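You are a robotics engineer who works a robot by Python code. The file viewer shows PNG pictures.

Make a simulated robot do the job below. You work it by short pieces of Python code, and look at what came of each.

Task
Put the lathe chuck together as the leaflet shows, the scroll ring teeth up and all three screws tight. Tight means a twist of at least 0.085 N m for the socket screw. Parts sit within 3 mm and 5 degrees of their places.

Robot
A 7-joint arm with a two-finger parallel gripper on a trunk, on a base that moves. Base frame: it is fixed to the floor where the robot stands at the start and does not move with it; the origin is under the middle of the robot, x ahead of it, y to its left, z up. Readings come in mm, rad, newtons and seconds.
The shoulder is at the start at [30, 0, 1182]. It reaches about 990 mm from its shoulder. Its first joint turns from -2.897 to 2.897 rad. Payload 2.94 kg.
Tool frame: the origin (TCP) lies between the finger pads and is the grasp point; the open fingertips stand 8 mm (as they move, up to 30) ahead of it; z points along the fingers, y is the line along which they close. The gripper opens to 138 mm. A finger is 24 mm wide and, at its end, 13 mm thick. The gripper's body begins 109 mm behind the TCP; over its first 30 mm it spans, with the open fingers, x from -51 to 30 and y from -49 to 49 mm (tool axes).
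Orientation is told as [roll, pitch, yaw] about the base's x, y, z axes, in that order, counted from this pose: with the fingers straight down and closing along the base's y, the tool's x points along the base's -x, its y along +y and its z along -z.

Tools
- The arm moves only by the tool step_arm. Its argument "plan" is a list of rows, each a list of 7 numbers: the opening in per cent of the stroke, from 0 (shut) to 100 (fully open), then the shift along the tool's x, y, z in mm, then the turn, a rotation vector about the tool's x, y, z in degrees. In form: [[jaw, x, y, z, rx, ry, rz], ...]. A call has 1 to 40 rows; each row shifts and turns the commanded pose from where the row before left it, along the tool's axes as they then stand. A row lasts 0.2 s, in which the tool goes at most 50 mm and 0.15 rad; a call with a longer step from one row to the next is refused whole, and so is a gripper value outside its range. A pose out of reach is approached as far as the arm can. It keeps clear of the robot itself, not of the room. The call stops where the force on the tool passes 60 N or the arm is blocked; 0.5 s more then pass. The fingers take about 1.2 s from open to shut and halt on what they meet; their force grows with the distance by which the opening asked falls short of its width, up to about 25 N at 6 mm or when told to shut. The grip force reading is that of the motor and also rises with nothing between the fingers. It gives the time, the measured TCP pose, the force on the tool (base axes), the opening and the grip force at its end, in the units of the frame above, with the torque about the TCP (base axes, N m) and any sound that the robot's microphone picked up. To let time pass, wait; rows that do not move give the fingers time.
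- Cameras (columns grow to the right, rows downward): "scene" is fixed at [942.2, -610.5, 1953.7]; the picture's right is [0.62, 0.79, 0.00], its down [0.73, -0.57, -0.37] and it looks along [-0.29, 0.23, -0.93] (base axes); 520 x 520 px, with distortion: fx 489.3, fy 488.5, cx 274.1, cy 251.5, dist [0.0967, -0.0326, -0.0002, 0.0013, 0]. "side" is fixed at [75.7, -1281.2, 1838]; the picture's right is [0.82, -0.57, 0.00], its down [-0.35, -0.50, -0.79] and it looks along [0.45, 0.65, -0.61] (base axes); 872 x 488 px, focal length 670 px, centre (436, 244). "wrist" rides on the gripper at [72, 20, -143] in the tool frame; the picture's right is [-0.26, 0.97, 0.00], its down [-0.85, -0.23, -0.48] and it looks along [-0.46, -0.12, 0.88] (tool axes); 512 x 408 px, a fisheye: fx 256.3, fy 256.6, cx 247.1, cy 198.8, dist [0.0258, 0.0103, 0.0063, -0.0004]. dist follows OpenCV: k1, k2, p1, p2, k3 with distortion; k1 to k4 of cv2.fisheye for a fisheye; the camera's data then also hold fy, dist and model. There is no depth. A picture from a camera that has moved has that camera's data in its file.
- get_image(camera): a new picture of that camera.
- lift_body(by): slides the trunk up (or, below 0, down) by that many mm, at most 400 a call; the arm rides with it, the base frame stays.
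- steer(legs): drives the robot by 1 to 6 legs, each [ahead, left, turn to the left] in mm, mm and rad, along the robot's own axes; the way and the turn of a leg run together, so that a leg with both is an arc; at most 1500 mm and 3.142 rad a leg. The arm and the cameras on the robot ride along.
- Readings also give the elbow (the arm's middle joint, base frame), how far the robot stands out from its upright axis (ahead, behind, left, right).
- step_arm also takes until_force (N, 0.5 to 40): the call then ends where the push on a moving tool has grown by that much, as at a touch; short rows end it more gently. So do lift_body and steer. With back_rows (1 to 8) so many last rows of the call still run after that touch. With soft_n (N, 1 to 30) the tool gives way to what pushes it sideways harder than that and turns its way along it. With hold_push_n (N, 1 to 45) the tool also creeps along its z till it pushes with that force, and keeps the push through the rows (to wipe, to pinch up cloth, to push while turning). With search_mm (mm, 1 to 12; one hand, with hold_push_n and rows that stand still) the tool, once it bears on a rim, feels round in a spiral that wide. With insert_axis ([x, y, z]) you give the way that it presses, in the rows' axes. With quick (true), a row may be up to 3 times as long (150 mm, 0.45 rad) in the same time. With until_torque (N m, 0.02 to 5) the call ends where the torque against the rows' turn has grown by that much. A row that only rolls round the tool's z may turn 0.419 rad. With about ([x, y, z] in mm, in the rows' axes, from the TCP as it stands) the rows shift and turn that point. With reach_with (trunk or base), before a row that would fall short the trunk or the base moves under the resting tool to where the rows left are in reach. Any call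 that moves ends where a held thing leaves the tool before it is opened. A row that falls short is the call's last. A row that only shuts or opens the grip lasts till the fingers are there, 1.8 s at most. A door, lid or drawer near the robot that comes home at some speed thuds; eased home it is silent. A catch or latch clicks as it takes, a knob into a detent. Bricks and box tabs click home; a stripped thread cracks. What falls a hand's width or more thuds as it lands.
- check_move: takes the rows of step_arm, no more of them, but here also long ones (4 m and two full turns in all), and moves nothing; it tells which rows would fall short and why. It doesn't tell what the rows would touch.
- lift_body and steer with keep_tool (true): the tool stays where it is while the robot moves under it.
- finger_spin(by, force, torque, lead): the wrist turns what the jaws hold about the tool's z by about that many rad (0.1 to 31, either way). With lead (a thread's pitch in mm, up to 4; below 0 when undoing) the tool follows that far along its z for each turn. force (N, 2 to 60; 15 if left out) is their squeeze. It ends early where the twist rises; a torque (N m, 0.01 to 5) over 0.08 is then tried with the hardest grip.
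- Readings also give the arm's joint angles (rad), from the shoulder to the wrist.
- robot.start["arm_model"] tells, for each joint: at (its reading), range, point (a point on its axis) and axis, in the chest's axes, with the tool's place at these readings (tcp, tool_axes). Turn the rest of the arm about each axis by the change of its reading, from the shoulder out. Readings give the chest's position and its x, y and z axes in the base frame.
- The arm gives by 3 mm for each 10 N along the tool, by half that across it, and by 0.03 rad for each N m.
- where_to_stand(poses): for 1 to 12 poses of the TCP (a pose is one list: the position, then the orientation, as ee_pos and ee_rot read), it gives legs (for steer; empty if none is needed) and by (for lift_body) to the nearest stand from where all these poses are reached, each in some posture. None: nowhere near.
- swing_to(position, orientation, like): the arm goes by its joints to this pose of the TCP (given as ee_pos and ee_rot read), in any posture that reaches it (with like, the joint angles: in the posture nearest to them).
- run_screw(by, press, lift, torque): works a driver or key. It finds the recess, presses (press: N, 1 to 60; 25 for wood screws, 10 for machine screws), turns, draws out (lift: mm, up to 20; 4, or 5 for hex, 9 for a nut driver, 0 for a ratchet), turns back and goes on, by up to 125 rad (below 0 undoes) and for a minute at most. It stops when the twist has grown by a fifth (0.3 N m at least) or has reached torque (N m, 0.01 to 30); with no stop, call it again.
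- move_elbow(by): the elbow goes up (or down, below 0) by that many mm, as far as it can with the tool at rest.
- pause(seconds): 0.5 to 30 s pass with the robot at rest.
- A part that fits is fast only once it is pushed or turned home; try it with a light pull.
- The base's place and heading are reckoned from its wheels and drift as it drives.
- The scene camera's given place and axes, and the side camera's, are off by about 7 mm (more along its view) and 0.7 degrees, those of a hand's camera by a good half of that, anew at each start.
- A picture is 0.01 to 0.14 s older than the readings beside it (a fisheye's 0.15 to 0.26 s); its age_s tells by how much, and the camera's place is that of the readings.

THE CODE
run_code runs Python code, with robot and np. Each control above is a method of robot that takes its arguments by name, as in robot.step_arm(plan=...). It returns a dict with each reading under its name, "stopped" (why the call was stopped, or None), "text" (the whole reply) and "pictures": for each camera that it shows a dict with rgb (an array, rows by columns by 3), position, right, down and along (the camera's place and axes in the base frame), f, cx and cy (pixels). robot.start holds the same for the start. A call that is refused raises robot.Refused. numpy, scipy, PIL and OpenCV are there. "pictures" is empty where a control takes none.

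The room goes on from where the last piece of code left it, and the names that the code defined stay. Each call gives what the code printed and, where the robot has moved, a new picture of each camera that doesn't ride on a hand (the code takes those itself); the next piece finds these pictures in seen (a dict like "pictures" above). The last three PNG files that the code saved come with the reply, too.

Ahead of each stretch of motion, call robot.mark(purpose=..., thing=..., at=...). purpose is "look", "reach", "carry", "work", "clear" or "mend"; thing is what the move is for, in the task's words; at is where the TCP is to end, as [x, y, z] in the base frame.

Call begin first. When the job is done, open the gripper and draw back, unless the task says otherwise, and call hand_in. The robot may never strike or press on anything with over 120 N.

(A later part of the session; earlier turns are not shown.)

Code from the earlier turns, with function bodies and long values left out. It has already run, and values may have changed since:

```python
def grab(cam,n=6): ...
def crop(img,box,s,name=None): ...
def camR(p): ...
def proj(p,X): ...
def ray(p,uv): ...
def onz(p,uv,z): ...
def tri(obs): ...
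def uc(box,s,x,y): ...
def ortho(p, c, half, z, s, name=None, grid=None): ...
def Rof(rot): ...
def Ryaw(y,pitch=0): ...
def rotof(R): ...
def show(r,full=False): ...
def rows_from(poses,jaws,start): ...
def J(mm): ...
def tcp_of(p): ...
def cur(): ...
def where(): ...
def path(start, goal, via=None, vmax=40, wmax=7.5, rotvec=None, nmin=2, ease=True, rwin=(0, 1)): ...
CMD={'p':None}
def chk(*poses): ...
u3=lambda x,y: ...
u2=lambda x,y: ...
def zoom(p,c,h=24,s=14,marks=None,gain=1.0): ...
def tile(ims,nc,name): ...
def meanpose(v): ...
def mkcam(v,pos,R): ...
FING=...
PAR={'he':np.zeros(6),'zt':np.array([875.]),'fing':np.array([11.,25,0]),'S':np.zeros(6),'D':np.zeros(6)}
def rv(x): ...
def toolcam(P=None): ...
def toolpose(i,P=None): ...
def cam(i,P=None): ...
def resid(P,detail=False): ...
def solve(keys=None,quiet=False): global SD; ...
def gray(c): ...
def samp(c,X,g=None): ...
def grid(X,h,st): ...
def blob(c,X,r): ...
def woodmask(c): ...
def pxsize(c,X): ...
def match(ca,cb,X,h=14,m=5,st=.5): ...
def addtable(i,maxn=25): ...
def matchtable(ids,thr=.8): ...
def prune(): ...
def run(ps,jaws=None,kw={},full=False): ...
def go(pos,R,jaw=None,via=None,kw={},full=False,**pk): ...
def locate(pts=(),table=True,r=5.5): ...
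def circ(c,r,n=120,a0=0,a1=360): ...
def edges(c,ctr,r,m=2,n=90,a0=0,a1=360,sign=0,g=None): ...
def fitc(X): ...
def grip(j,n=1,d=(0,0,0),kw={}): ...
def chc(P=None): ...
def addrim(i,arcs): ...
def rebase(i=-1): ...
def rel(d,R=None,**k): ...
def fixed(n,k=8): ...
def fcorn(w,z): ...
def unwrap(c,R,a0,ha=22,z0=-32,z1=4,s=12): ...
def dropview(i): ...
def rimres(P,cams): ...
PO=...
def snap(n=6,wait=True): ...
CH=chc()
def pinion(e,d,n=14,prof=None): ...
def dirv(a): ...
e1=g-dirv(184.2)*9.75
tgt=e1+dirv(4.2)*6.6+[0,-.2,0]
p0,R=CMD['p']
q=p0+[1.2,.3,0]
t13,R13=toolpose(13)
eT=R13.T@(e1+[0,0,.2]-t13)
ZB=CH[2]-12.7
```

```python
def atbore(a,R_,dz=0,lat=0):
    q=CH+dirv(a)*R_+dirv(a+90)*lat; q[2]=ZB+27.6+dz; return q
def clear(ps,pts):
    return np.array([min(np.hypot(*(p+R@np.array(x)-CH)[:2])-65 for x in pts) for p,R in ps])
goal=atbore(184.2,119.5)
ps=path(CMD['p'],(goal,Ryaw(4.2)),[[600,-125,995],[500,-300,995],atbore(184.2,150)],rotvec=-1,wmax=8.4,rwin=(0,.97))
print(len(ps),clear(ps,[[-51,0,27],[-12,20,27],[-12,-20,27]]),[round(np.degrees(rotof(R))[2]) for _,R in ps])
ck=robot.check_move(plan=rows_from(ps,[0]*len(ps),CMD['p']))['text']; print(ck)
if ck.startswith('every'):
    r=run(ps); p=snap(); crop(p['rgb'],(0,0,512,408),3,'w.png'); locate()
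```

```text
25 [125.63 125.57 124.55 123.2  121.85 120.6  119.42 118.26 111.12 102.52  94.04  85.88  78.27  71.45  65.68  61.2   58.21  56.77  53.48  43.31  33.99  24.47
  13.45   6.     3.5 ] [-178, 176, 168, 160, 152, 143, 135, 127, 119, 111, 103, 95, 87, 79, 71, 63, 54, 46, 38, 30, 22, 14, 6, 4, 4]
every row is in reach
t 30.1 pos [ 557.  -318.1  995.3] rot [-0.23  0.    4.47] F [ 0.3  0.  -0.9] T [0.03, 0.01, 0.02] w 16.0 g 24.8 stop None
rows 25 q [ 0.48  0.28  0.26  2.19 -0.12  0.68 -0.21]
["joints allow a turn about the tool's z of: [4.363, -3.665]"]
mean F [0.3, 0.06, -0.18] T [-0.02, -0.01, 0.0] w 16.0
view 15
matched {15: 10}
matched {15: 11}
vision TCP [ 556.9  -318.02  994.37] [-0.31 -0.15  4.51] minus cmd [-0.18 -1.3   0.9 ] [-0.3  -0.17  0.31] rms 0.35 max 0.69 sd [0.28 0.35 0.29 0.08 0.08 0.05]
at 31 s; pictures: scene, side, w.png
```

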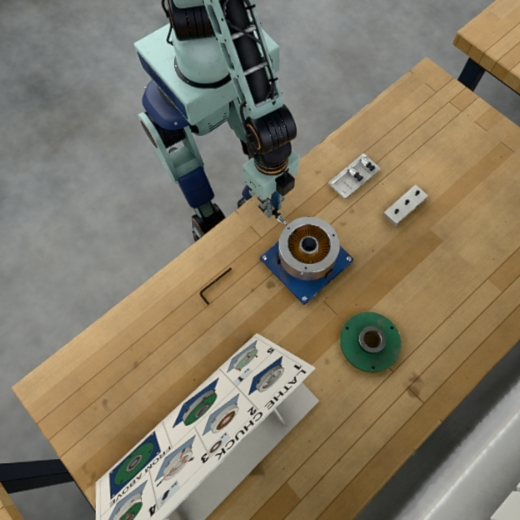

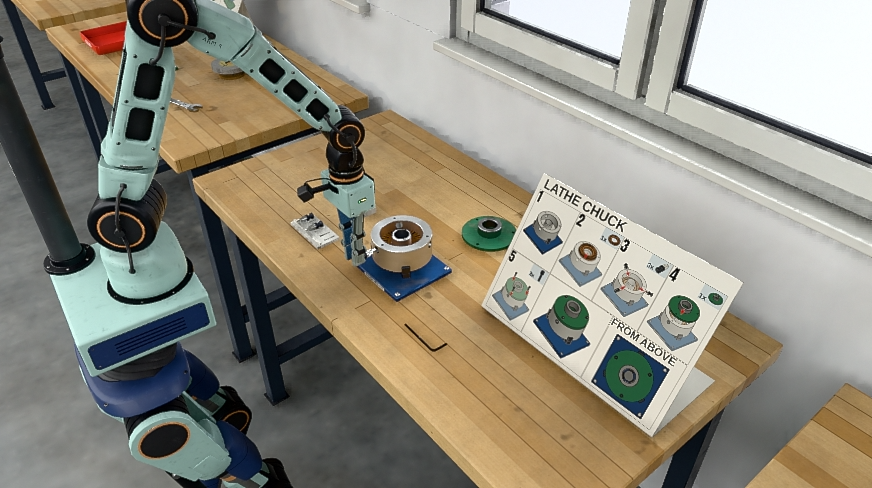

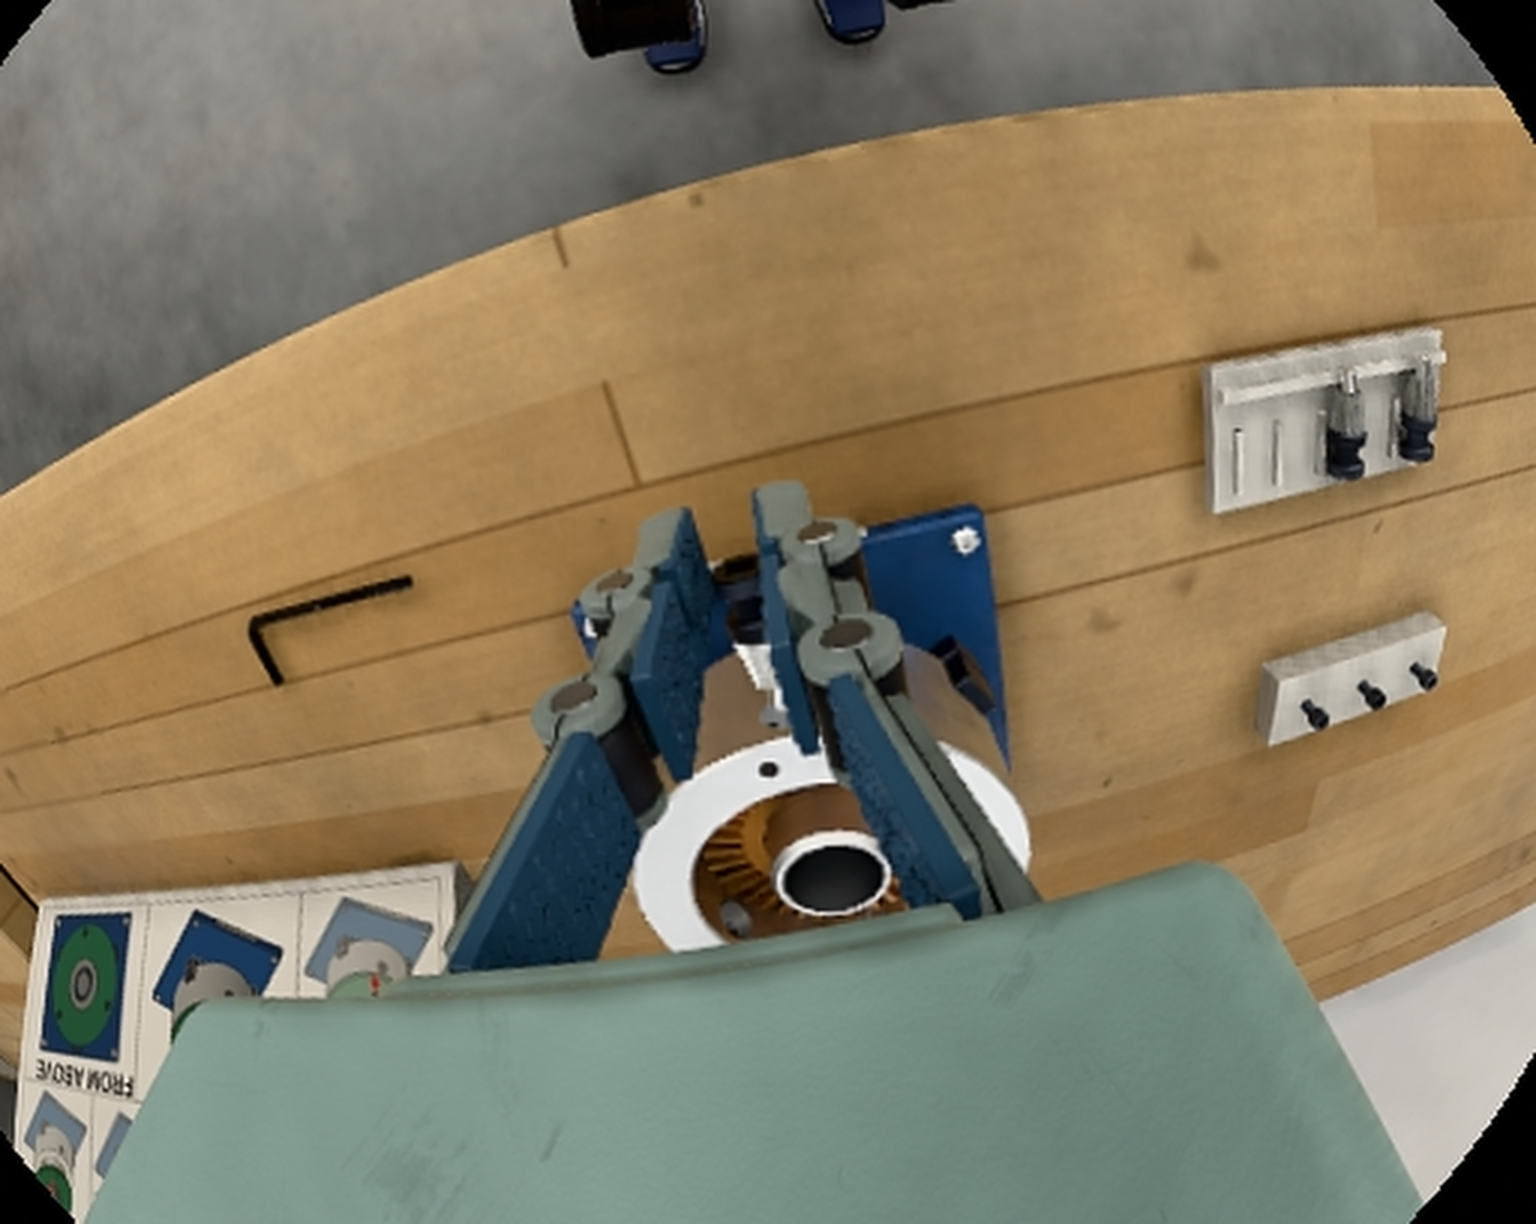

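```python
locate(['h1'],r=5); addtable(15,10); matchtable([0,1,2,3,4,6,8,10,11,12,13,14,15,'S','D']); prune()
solve(None,True); CH=chc(); ZB=CH[2]-12.7; print(CH,PAR['he'],PAR['zt'])
def borepts(a,R_=65,r=8,n=24):
    t=np.linspace(0,2*np.pi,n,endpoint=False); l=r*np.cos(t)
    return np.array([CH[0],CH[1],ZB])+dirv(a)*np.sqrt(R_**2-l**2)[:,None]+dirv(a+90)*l[:,None]+np.array([0,0,1.])*(r*np.sin(t))[:,None]
def borerel(a,x):
    d=x-np.array([CH[0],CH[1],ZB]); return np.array([d@dirv(a),d@dirv(a+90),d[2]])
t,R=toolpose(15)
print('end',borerel(184.2,t+R@eT),'tip',borerel(184.2,t+R@(eT+[-44.5,0,0])))
Dn=fixed('D'); Sn=fixed('S'); X=np.vstack([pinion(t+R@eT,-R[:,0]),borepts(184.2)])
tile([zoom(cam(15),(255,220),36,10,proj(cam(15),X),1.3),zoom(cam(15),(258,236),18,20,None,1.),zoom(Dn,proj(Dn,X.mean(0)),18,20,proj(Dn,X)),zoom(Dn,proj(Dn,X.mean(0)),18,20)],2,'a.png')
```

```text
matched {15: 10}
matched {15: 11}
vision TCP [ 556.99 -318.02  994.48] [-0.32 -0.13  4.52] minus cmd [-0.08 -1.3   1.01] [-0.31 -0.15  0.32] rms 0.35 max 0.65 sd [0.26 0.23 0.26 0.07 0.08 0.04]
matched {0: 21, 1: 10, 2: 17, 3: 3, 4: 5, 6: 14, 8: 17, 10: 19, 11: 7, 12: 11, 13: 10, 14: 9, 15: 10, 'S': 31, 'D': 16}
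[ 676.6  -307.68  978.04] [ 1.79  2.77 -4.71 -0.15  0.43  0.15] [877.61]
end [113.75   0.98   1.53] tip [69.25  0.79  1.62]
at 31 s; pictures: a.png
```

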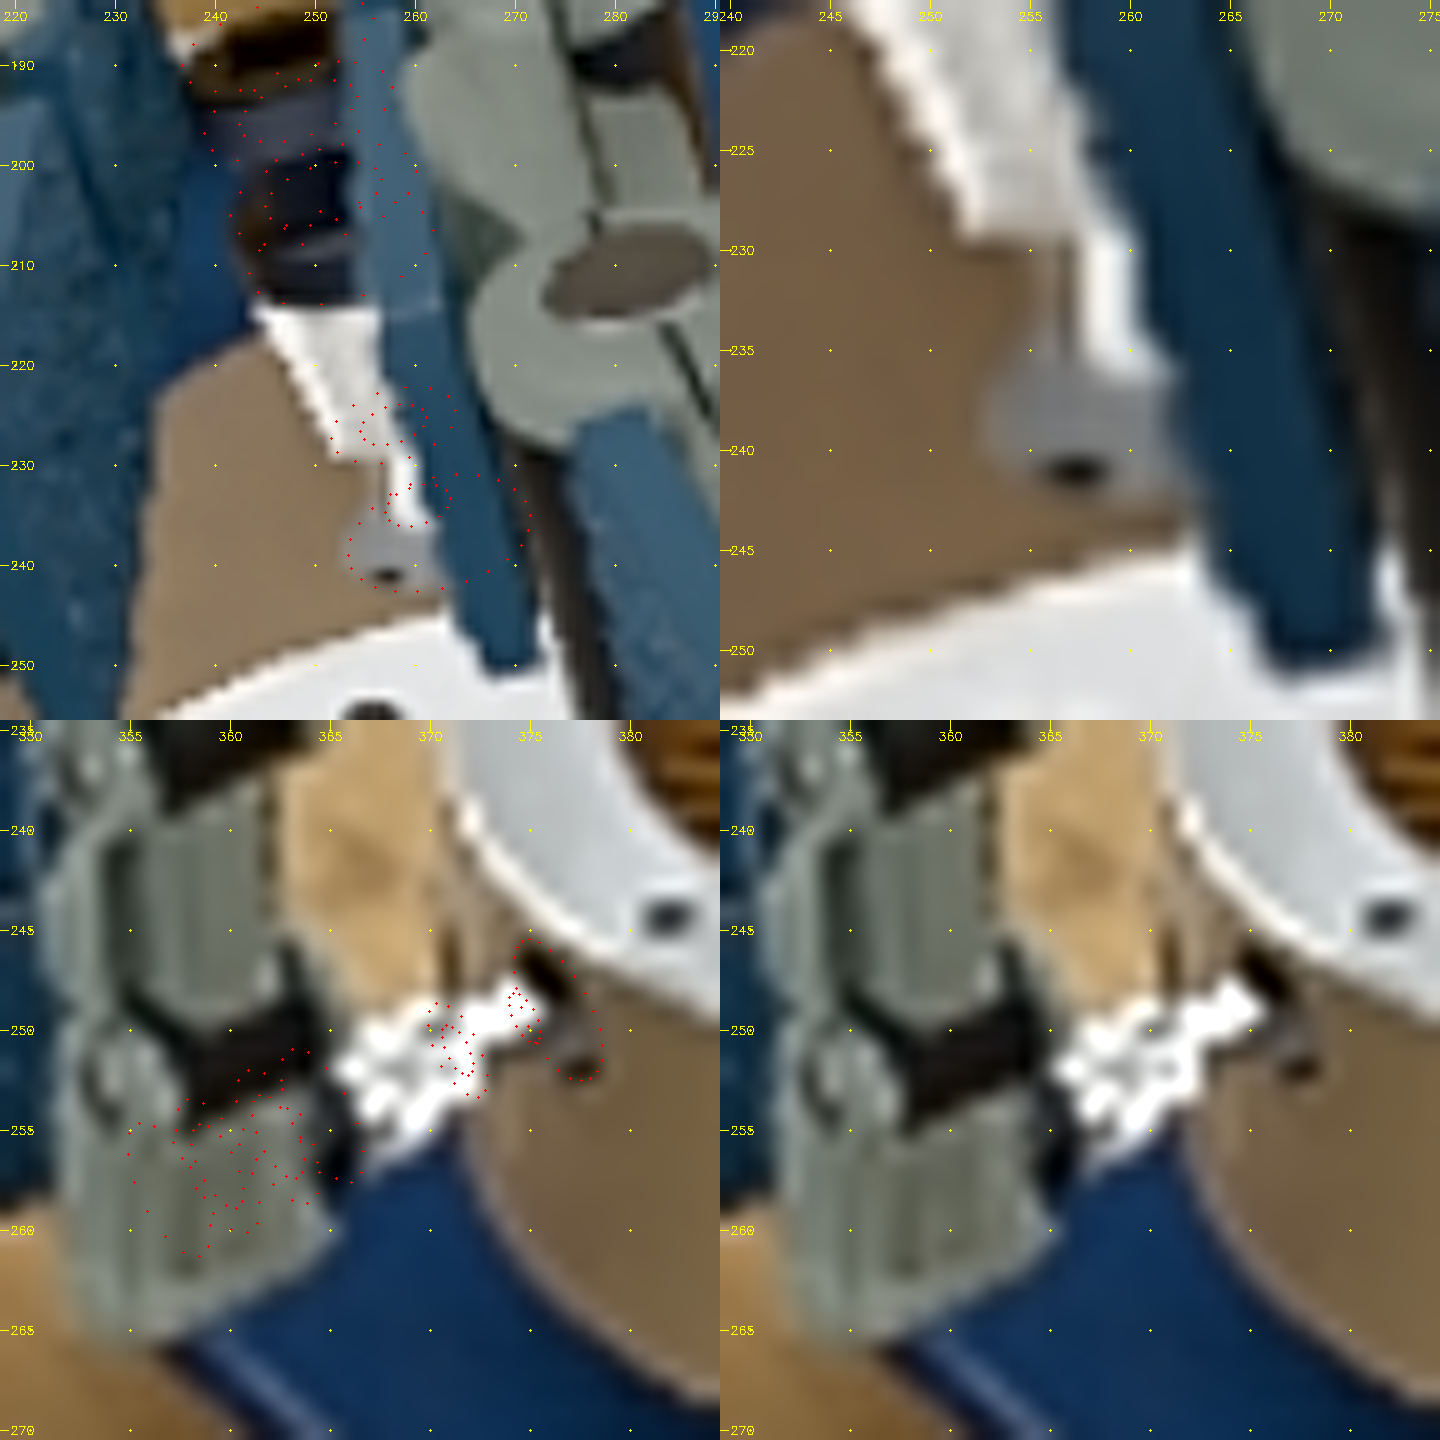

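```python
def pinpos(k):
    g=tri([(cam(i),np.array(u)) for i,u in PO[k+'g'].items()])[0]; return g-dirv(184.2)*9.75
t13,R13=toolpose(13); e1=pinpos('p1'); print(e1-[0,0,PAR['zt'][0]]); eT=R13.T@(e1+[0,0,.2]-t13); print(eT)
robot.mark(purpose='work',thing='pinion',at=list(map(float,atbore(184.2,76.8))))
rebase(15)
ps=[(atbore(184.2,x,eT[2]-27.6),Ryaw(4.2)) for x in (116,111,106,101,97,94)]
r=run(ps,kw=dict(until_force=5))
p=snap(); t,R=locate(['h1'],r=5)
print('end',borerel(184.2,t+R@eT),'tip',borerel(184.2,t+R@(eT+[-44.5,0,0])))
X=np.vstack([pinion(t+R@eT,-R[:,0]),borepts(184.2)])
tile([zoom(cam(-1),(250,208),30,12,proj(cam(-1),X),1.3),zoom(cam(-1),(250,208),30,12)],2,'a.png')
```

```text
[ 603.13 -113.81   15.35]
[-6.54  0.06 28.17]
t 32.2 pos [ 584.  -313.1  992.7] rot [0.06 0.34 4.07] F [-0.3  0.  -0.3] T [0.03, -0.01, -0.02] w 16.0 g 25.3 stop None
rows 6 q [ 0.45  0.35  0.26  2.1  -0.13  0.72 -0.17]
["joints allow a turn about the tool's z of: [4.189, -3.665]"]
mean F [0.15, 0.08, 0.15] T [0.0, 0.01, 0.02] w 16.0
view 16
matched {16: 15}
matched {16: 15}
vision TCP [ 583.63 -313.53  993.06] [0.04 0.17 3.94] minus cmd [ 0.78  1.04 -0.45] [ 0.03  0.17 -0.26] rms 0.44 max 1.17 sd [0.21 0.2  0.24 0.06 0.06 0.04]
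end [86.69 -1.03 -0.47] tip [42.19 -0.83 -0.6 ]
at 33 s; pictures: scene, side, a.png
```

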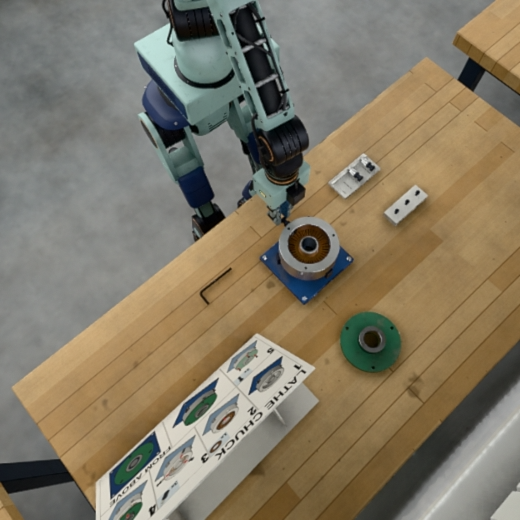

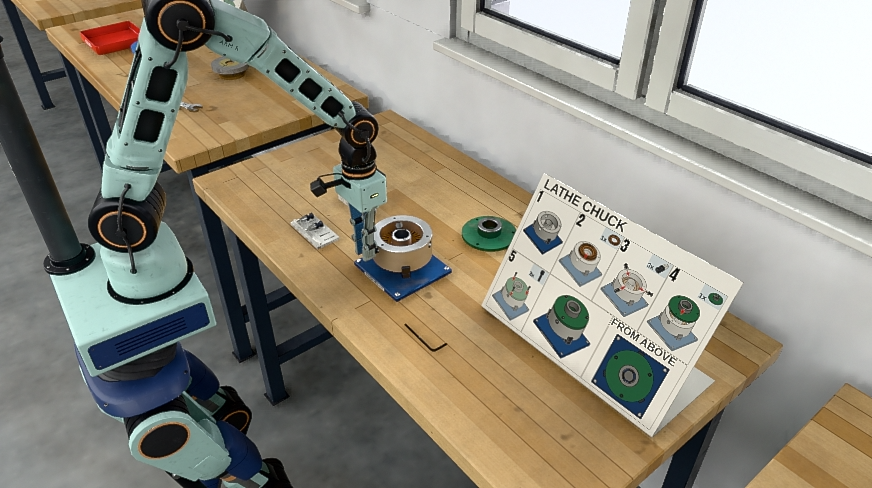

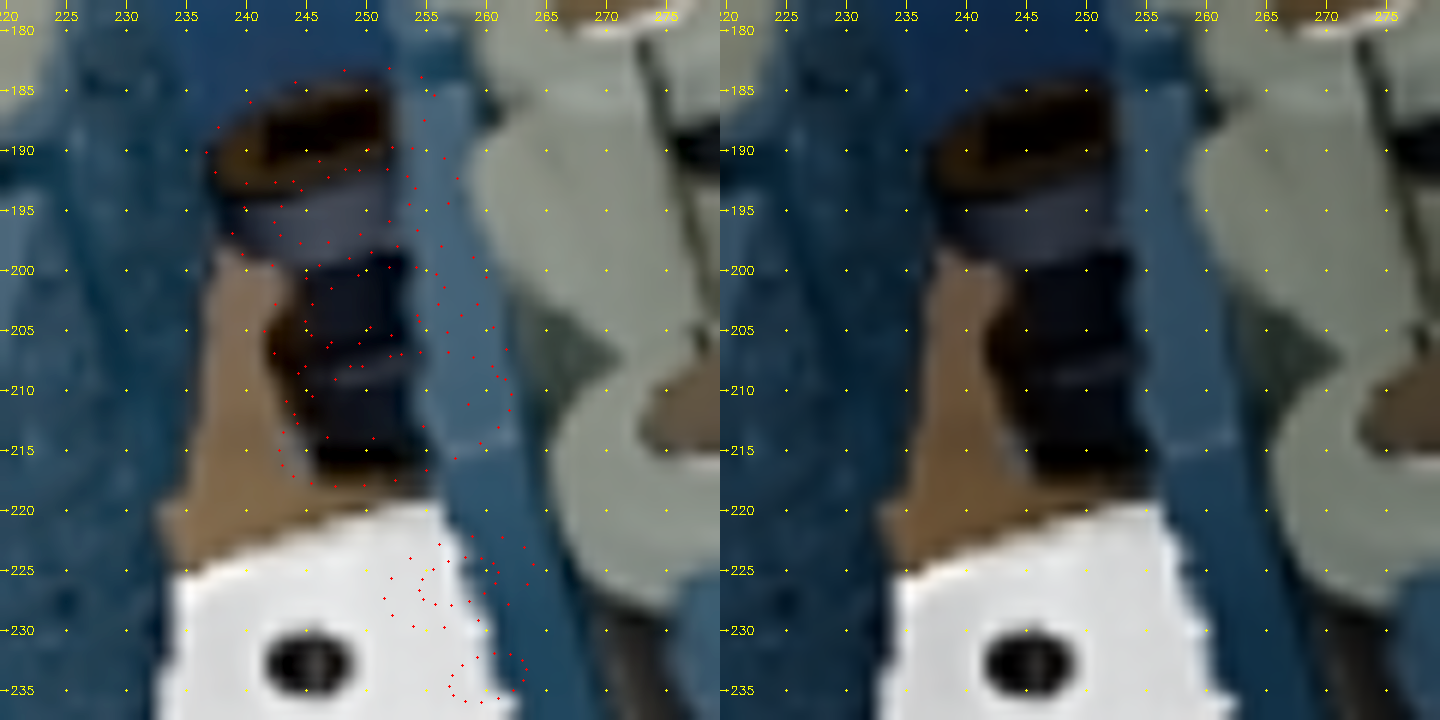

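```python
rebase(16)
ps=[(atbore(184.2,x,eT[2]-27.6-.1,-.2),Ryaw(4.1)) for x in (92,89.5,86,83,80,78.3,77)]
r=run(ps,kw=dict(until_force=6))
p=snap(); t,R=locate(['h1'],r=5)
print('end',borerel(184.2,t+R@eT),'tip',borerel(184.2,t+R@(eT+[-44.5,0,0])))
X=np.vstack([pinion(t+R@eT,-R[:,0]),borepts(184.2)])
tile([zoom(cam(-1),(250,212),34,11,proj(cam(-1),X),1.3),zoom(cam(-1),(250,212),34,11)],2,'a.png')
```

```text
t 34.4 pos [ 598.9 -315.   993.5] rot [ 0.23 -0.11  4.13] F [-2.   1.7 -2.9] T [0.04, 0.1, 0.03] w 16.0 g 24.8 stop None
rows 7 q [ 0.48  0.38  0.29  2.05 -0.16  0.73 -0.15]
["joints allow a turn about the tool's z of: [4.189, -3.665]"]
mean F [-1.87, 1.83, -3.03] T [0.03, 0.1, 0.05] w 16.0
view 17
matched {17: 15}
matched {17: 15}
vision TCP [ 598.94 -313.61  992.98] [ 0.14 -0.07  4.02] minus cmd [-0.86 -0.48 -0.43] [ 0.14 -0.06 -0.08] rms 0.54 max 1.13 sd [0.19 0.19 0.25 0.06 0.06 0.03]
end [71.32  0.11 -0.52] tip [26.82  0.26 -0.47]
at 35 s; pictures: scene, side, a.png
```

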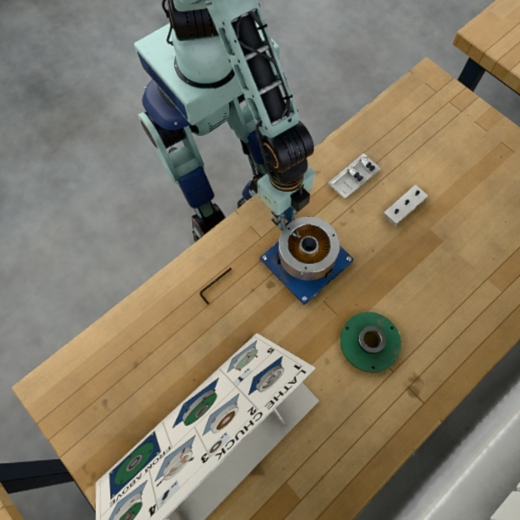

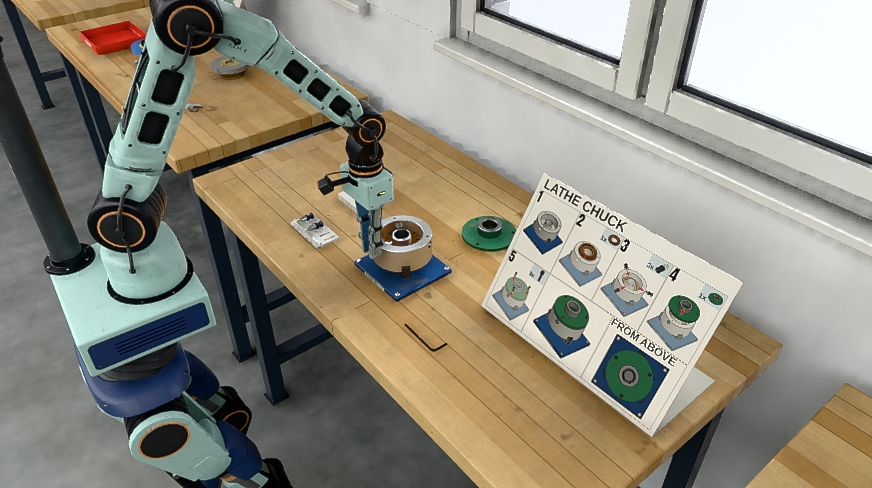

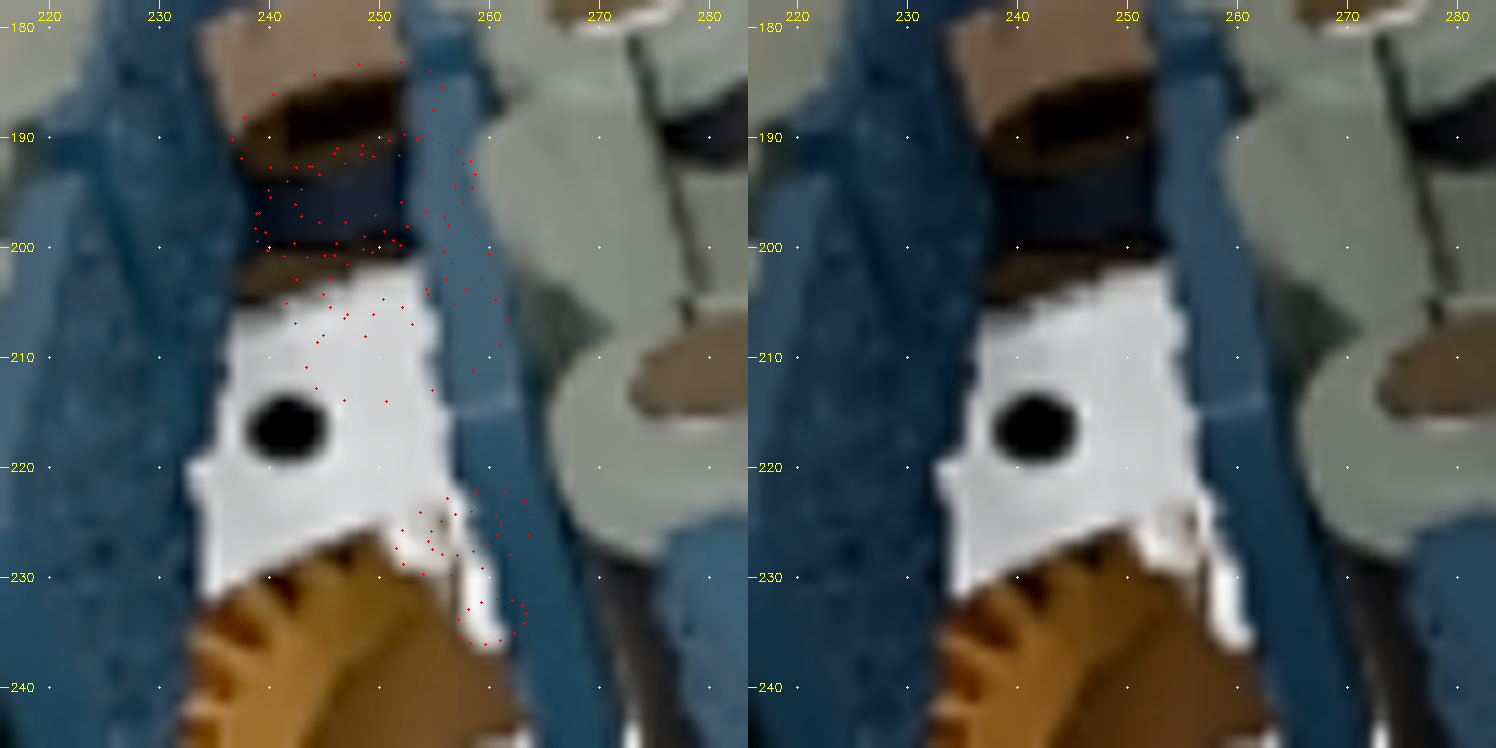

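```python
p0,R=CMD['p']; u=dirv(4.2); v=dirv(94.2); ez=np.array([0,0,1.])
ps=[(p0+u*a+v*b+ez*c,R) for a,b,c in ((0,.4,-1.1),(.7,.5,-1.3),(1.4,.5,-1.3))]
r=run(ps,kw=dict(until_force=6)); CMD['ok']=False
p=snap(); t,R=locate(['h1'],r=5)
print('end',borerel(184.2,t+R@eT),'tip',borerel(184.2,t+R@(eT+[-44.5,0,0])))
X=np.vstack([pinion(t+R@eT,-R[:,0]),borepts(184.2)])
tile([zoom(cam(-1),(250,212),34,11,proj(cam(-1),X),1.3),zoom(cam(-1),(250,212),34,11,None,1.6)],2,'a.png')
```

```text
t 35.8 pos [ 600.8 -313.1  993.2] rot [ 0.11 -0.23  4.01] F [-2.3 -0.1  0.1] T [-0.01, -0.07, 0.0] w 16.0 g 25.0 stop None
rows 3 q [ 0.47  0.38  0.29  2.05 -0.16  0.73 -0.14]
["joints allow a turn about the tool's z of: [4.189, -3.665]"]
mean F [-2.13, -0.74, -0.28] T [-0.01, 0.03, 0.01] w 16.0
view 18
matched {18: 16}
matched {18: 15}
vision TCP [ 600.66 -312.21  993.03] [-0.11 -0.24  3.95] minus cmd [-0.49  0.31  0.92] [-0.09 -0.25 -0.15] rms 1.8 max 9.46 sd [0.23 0.34 0.29 0.09 0.07 0.04]
end [69.41 -1.03 -0.45] tip [24.91 -0.83 -0.27]
at 36 s; pictures: scene, side, a.png
```

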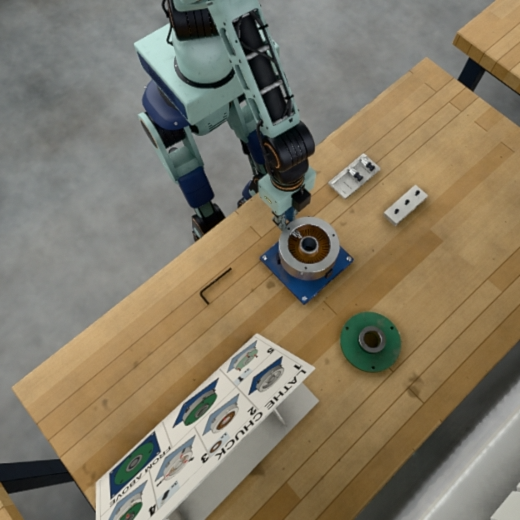

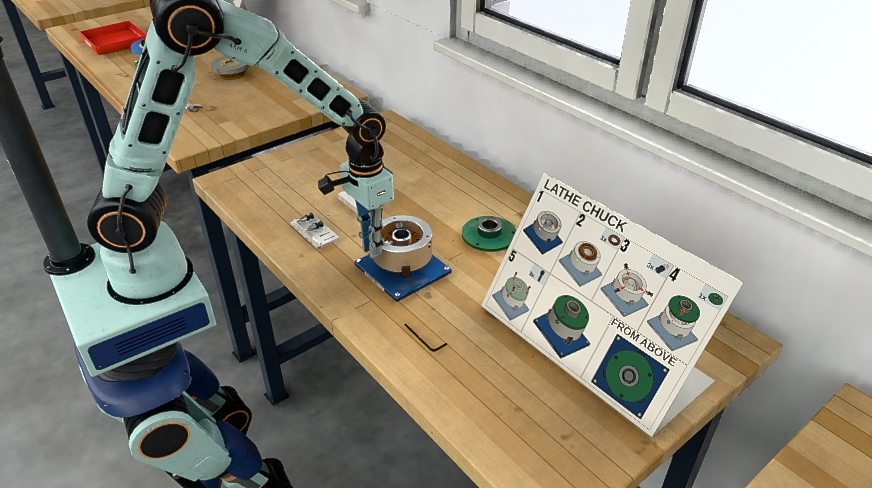

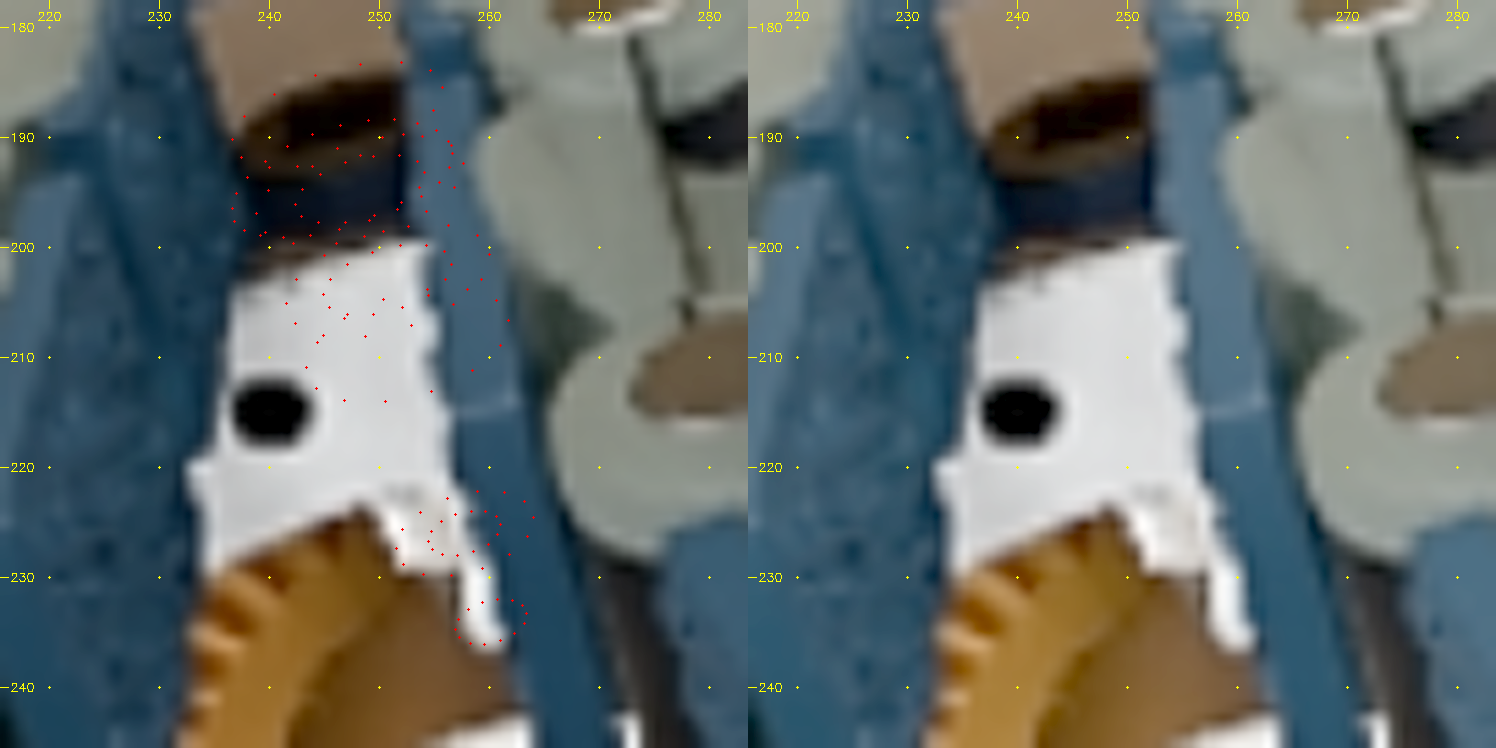

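```python
dropview(18)
p0,R=CMD['p']
r=run([(p0,R),(p0-u*4-ez*1.5,R),(p0-u*8.5-ez*3.5,R)],[J(21)]*3)
r=grip(0)
p1,R=CMD['p']
r=run([(p1+u*a,R) for a in (2.5,4.5,6,7,8,9,10)],kw=dict(until_force=7)); CMD['ok']=False
p=snap(); t,R=locate()
print('tcp',borerel(184.2,t))
Dn=fixed('D'); Sn=fixed('S')
tile([zoom(cam(-1),(250,212),45,8),zoom(Sn,proj(Sn,CH),36,10)],2,'a.png')
```

```text
t 37.5 pos [ 593.  -312.9  991.1] rot [ 0.11 -0.34  4.01] F [0.1 0.3 0.8] T [0.01, 0.02, 0.03] w 21.0 g 0.0 stop None
rows 3 q [ 0.48  0.37  0.29  2.08 -0.16  0.71 -0.15]
["joints allow a turn about the tool's z of: [4.189, -3.665]"]
t 38.0 pos [ 593.  -313.   991.2] rot [ 0.11 -0.34  4.01] F [ 0.2 -0.6  0.2] T [0.03, 0.02, 0.02] w 0.2 g 19.6 stop None
rows 1 q [ 0.48  0.37  0.29  2.08 -0.16  0.71 -0.15]
['mean force: [-0.14, 0.44, 0.11]', "joints allow a turn about the tool's z of: [4.189, -3.665]"]
t 40.2 pos [ 599.6 -313.8  990.1] rot [0.17 0.11 3.95] F [-1.8  0.2  0.8] T [0.01, 0.02, -0.01] w 0.2 g 19.8 stop stopped in row 7: the force on the tool changed by as much as was asked; the commanded pose now lies on the row's line, as far along as the tool got
rows 7 q [ 0.47  0.39  0.29  2.05 -0.16  0.73 -0.14]
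["joints allow a turn about the tool's z of: [4.189, -3.665]", "stopped in row 7: the force on the tool changed by as much as was asked; the commanded pose now lies on the row's line, as far along as the tool got"]
mean F [-0.9, -0.28, 0.08] T [-0.01, 0.0, 0.0] w 0.2
view 19
matched {19: 18}
matched {19: 17}
vision TCP [ 599.62 -312.92  989.07] [0.14 0.07 3.92] minus cmd [-3.03 -0.5   0.46] [ 0.13  0.08 -0.18] rms 0.44 max 1.0 sd [0.23 0.29 0.25 0.08 0.07 0.04]
tcp [77.16 -0.42 23.73]
at 41 s; pictures: scene, side, a.png
```

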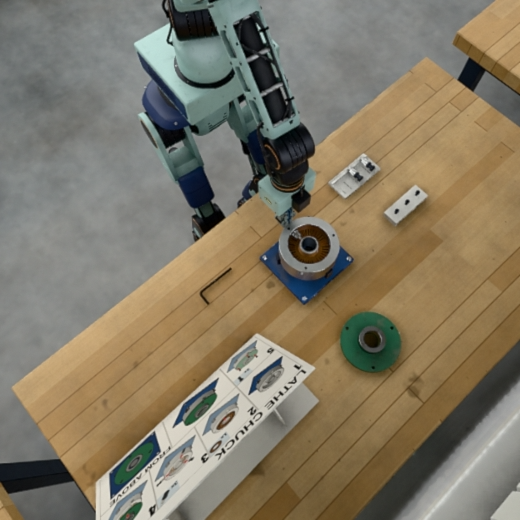

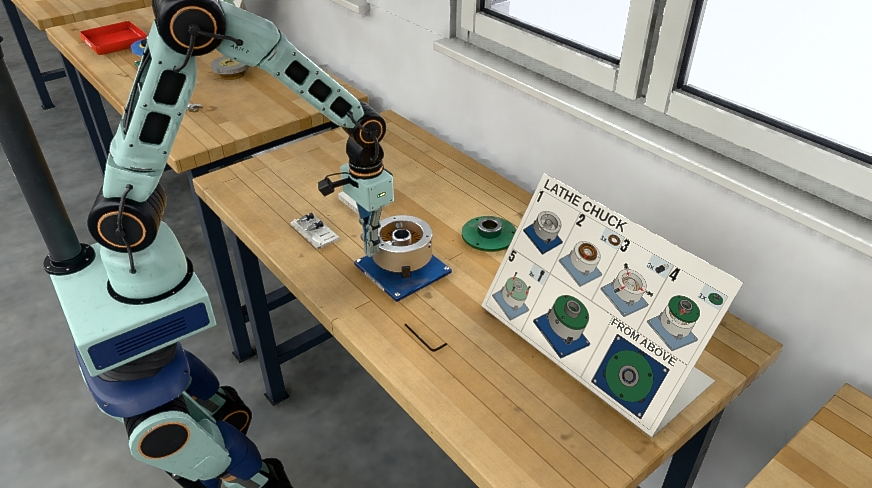

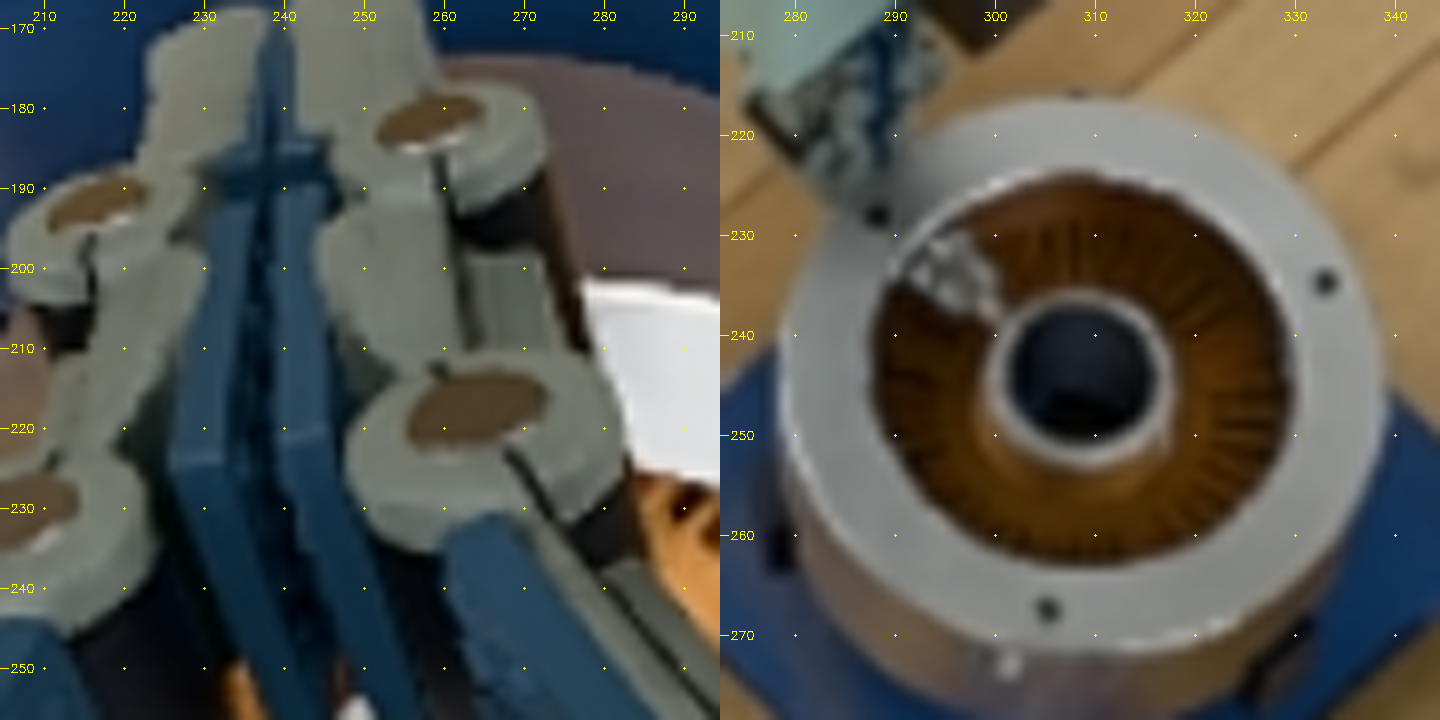

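```python
zp=PAR['zt'][0]+15.5
E={}
for k in('p1','p2','p3'):
    E[k]=pinpos(k); print(E[k])
E['p1'][2]=zp
E['p2']=E['p1']+dirv(94.2)*41.9; E['p3']=E['p1']+dirv(94.2)*83.8; print(E)
X=np.vstack([pinion(E[k],dirv(184.2)) for k in('p2','p3')])
tile([zoom(cam(i),proj(cam(i),X.mean(0)),45,8,proj(cam(i),X),1.4) for i in (14,19,2,15)],2,'a.png')
```

```text
[ 603.13 -113.81  892.96]
[600.23 -71.1  892.06]
[597.01 -30.21 893.34]
{'p1': array([ 603.13, -113.81,  893.11]), 'p2': array([600.06, -72.02, 893.11]), 'p3': array([596.99, -30.24, 893.11])}
at 41 s; pictures: a.png
```

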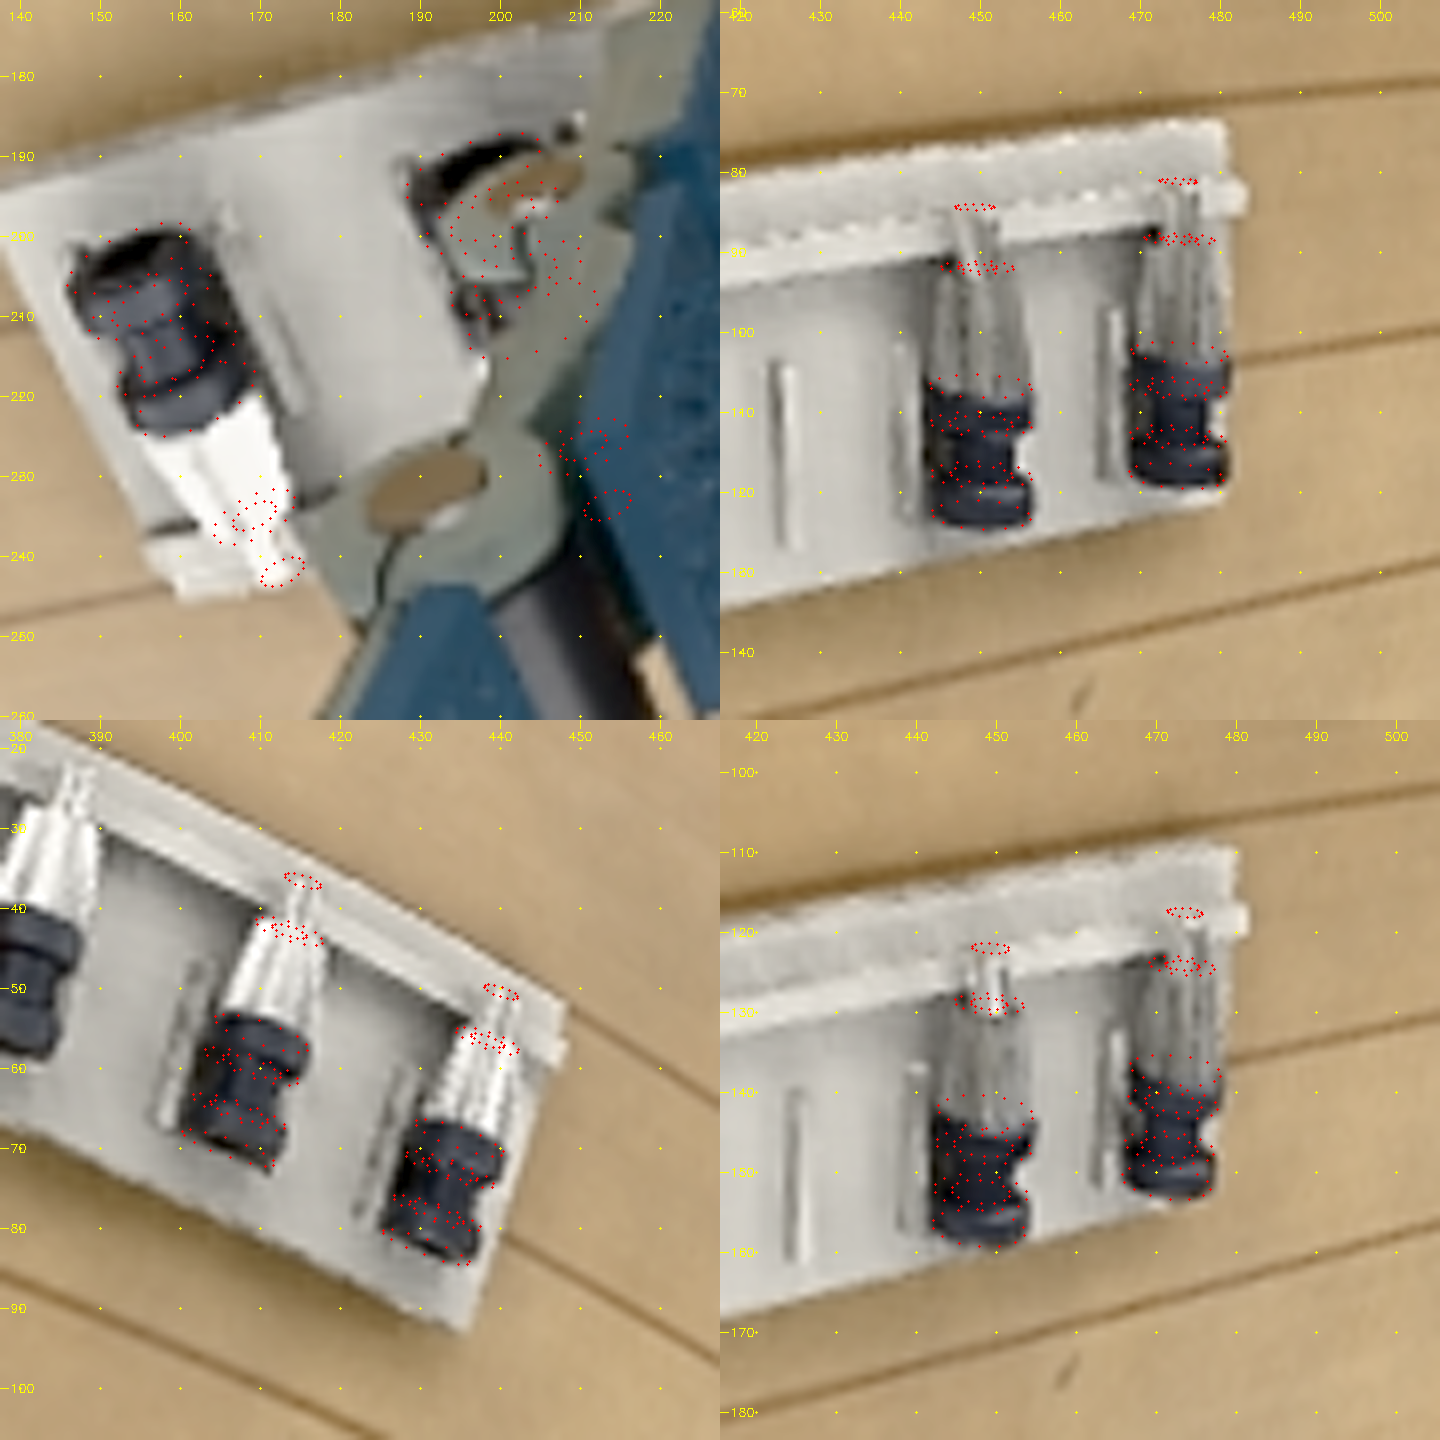

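```python
rebase(19)
tgt=E['p2']+dirv(4.2)*6.2; tgt[2]=921.3
robot.mark(purpose='reach',thing='pinion',at=list(map(float,tgt)))
ps=path(CMD['p'],(tgt,Ryaw(4.2)),[[560,-305,1000],[600,-90,1000],tgt+[0,0,60]],vmax=32)
print(clear(ps,[[-12,0,27],[-12,25,27],[-12,-25,27]])); print(np.array([a for a,b in ps]))
r=run(ps,[0]+[J(25)]*(len(ps)-1))
p=snap(); t,R=locate(); print(tgt, R.T@(E['p2']-t))
crop(p['rgb'],(0,0,512,408),2,'w.png')
tile([zoom(cam(-1),(235,160),48,14,proj(cam(-1),pinion(E['p2'],dirv(184.2))),1.5)],1,'a.png')
```

```text
[  7.2   12.61  18.46  30.54  47.74  68.33  90.95 114.5  137.13 151.91 154.38 154.47]
[[ 592.48 -307.95  991.21]
 [ 585.42 -287.22  993.9 ]
 [ 583.33 -258.55  995.22]
 [ 584.01 -229.76  995.31]
 [ 586.14 -201.05  994.37]
 [ 589.23 -172.49  992.24]
 [ 593.04 -144.19  988.48]
 [ 597.4  -116.48  982.01]
 [ 602.04  -90.86  969.95]
 [ 605.51  -74.43  947.22]
 [ 606.21  -71.67  927.85]
 [ 606.24  -71.57  921.3 ]]
t 43.4 pos [605.5 -70.2 921.6] rot [ 0.06 -0.06  4.41] F [-0.6 -0.9 -0.6] T [-0.03, -0.03, -0.01] w 24.9 g 0.1 stop None
rows 12 q [-0.11  0.58  0.29  2.   -0.28  0.6   0.52]
["joints allow a turn about the tool's z of: [3.665, -4.189]"]
mean F [-0.07, 0.38, 0.23] T [0.02, -0.01, -0.01] w 24.9
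view 20
matched {20: 9}
matched {20: 9}
vision TCP [604.97 -70.88 921.61] [ 0.04 -0.19  4.34] minus cmd [-1.27  0.69  0.31] [ 0.06 -0.19  0.14] rms 0.7 max 1.27 sd [0.15 0.13 0.21 0.07 0.1  0.04]
[606.24 -71.57 921.3 ] [ 5.08 -0.79 28.48]
at 44 s; pictures: scene, side, w.png, a.png
```

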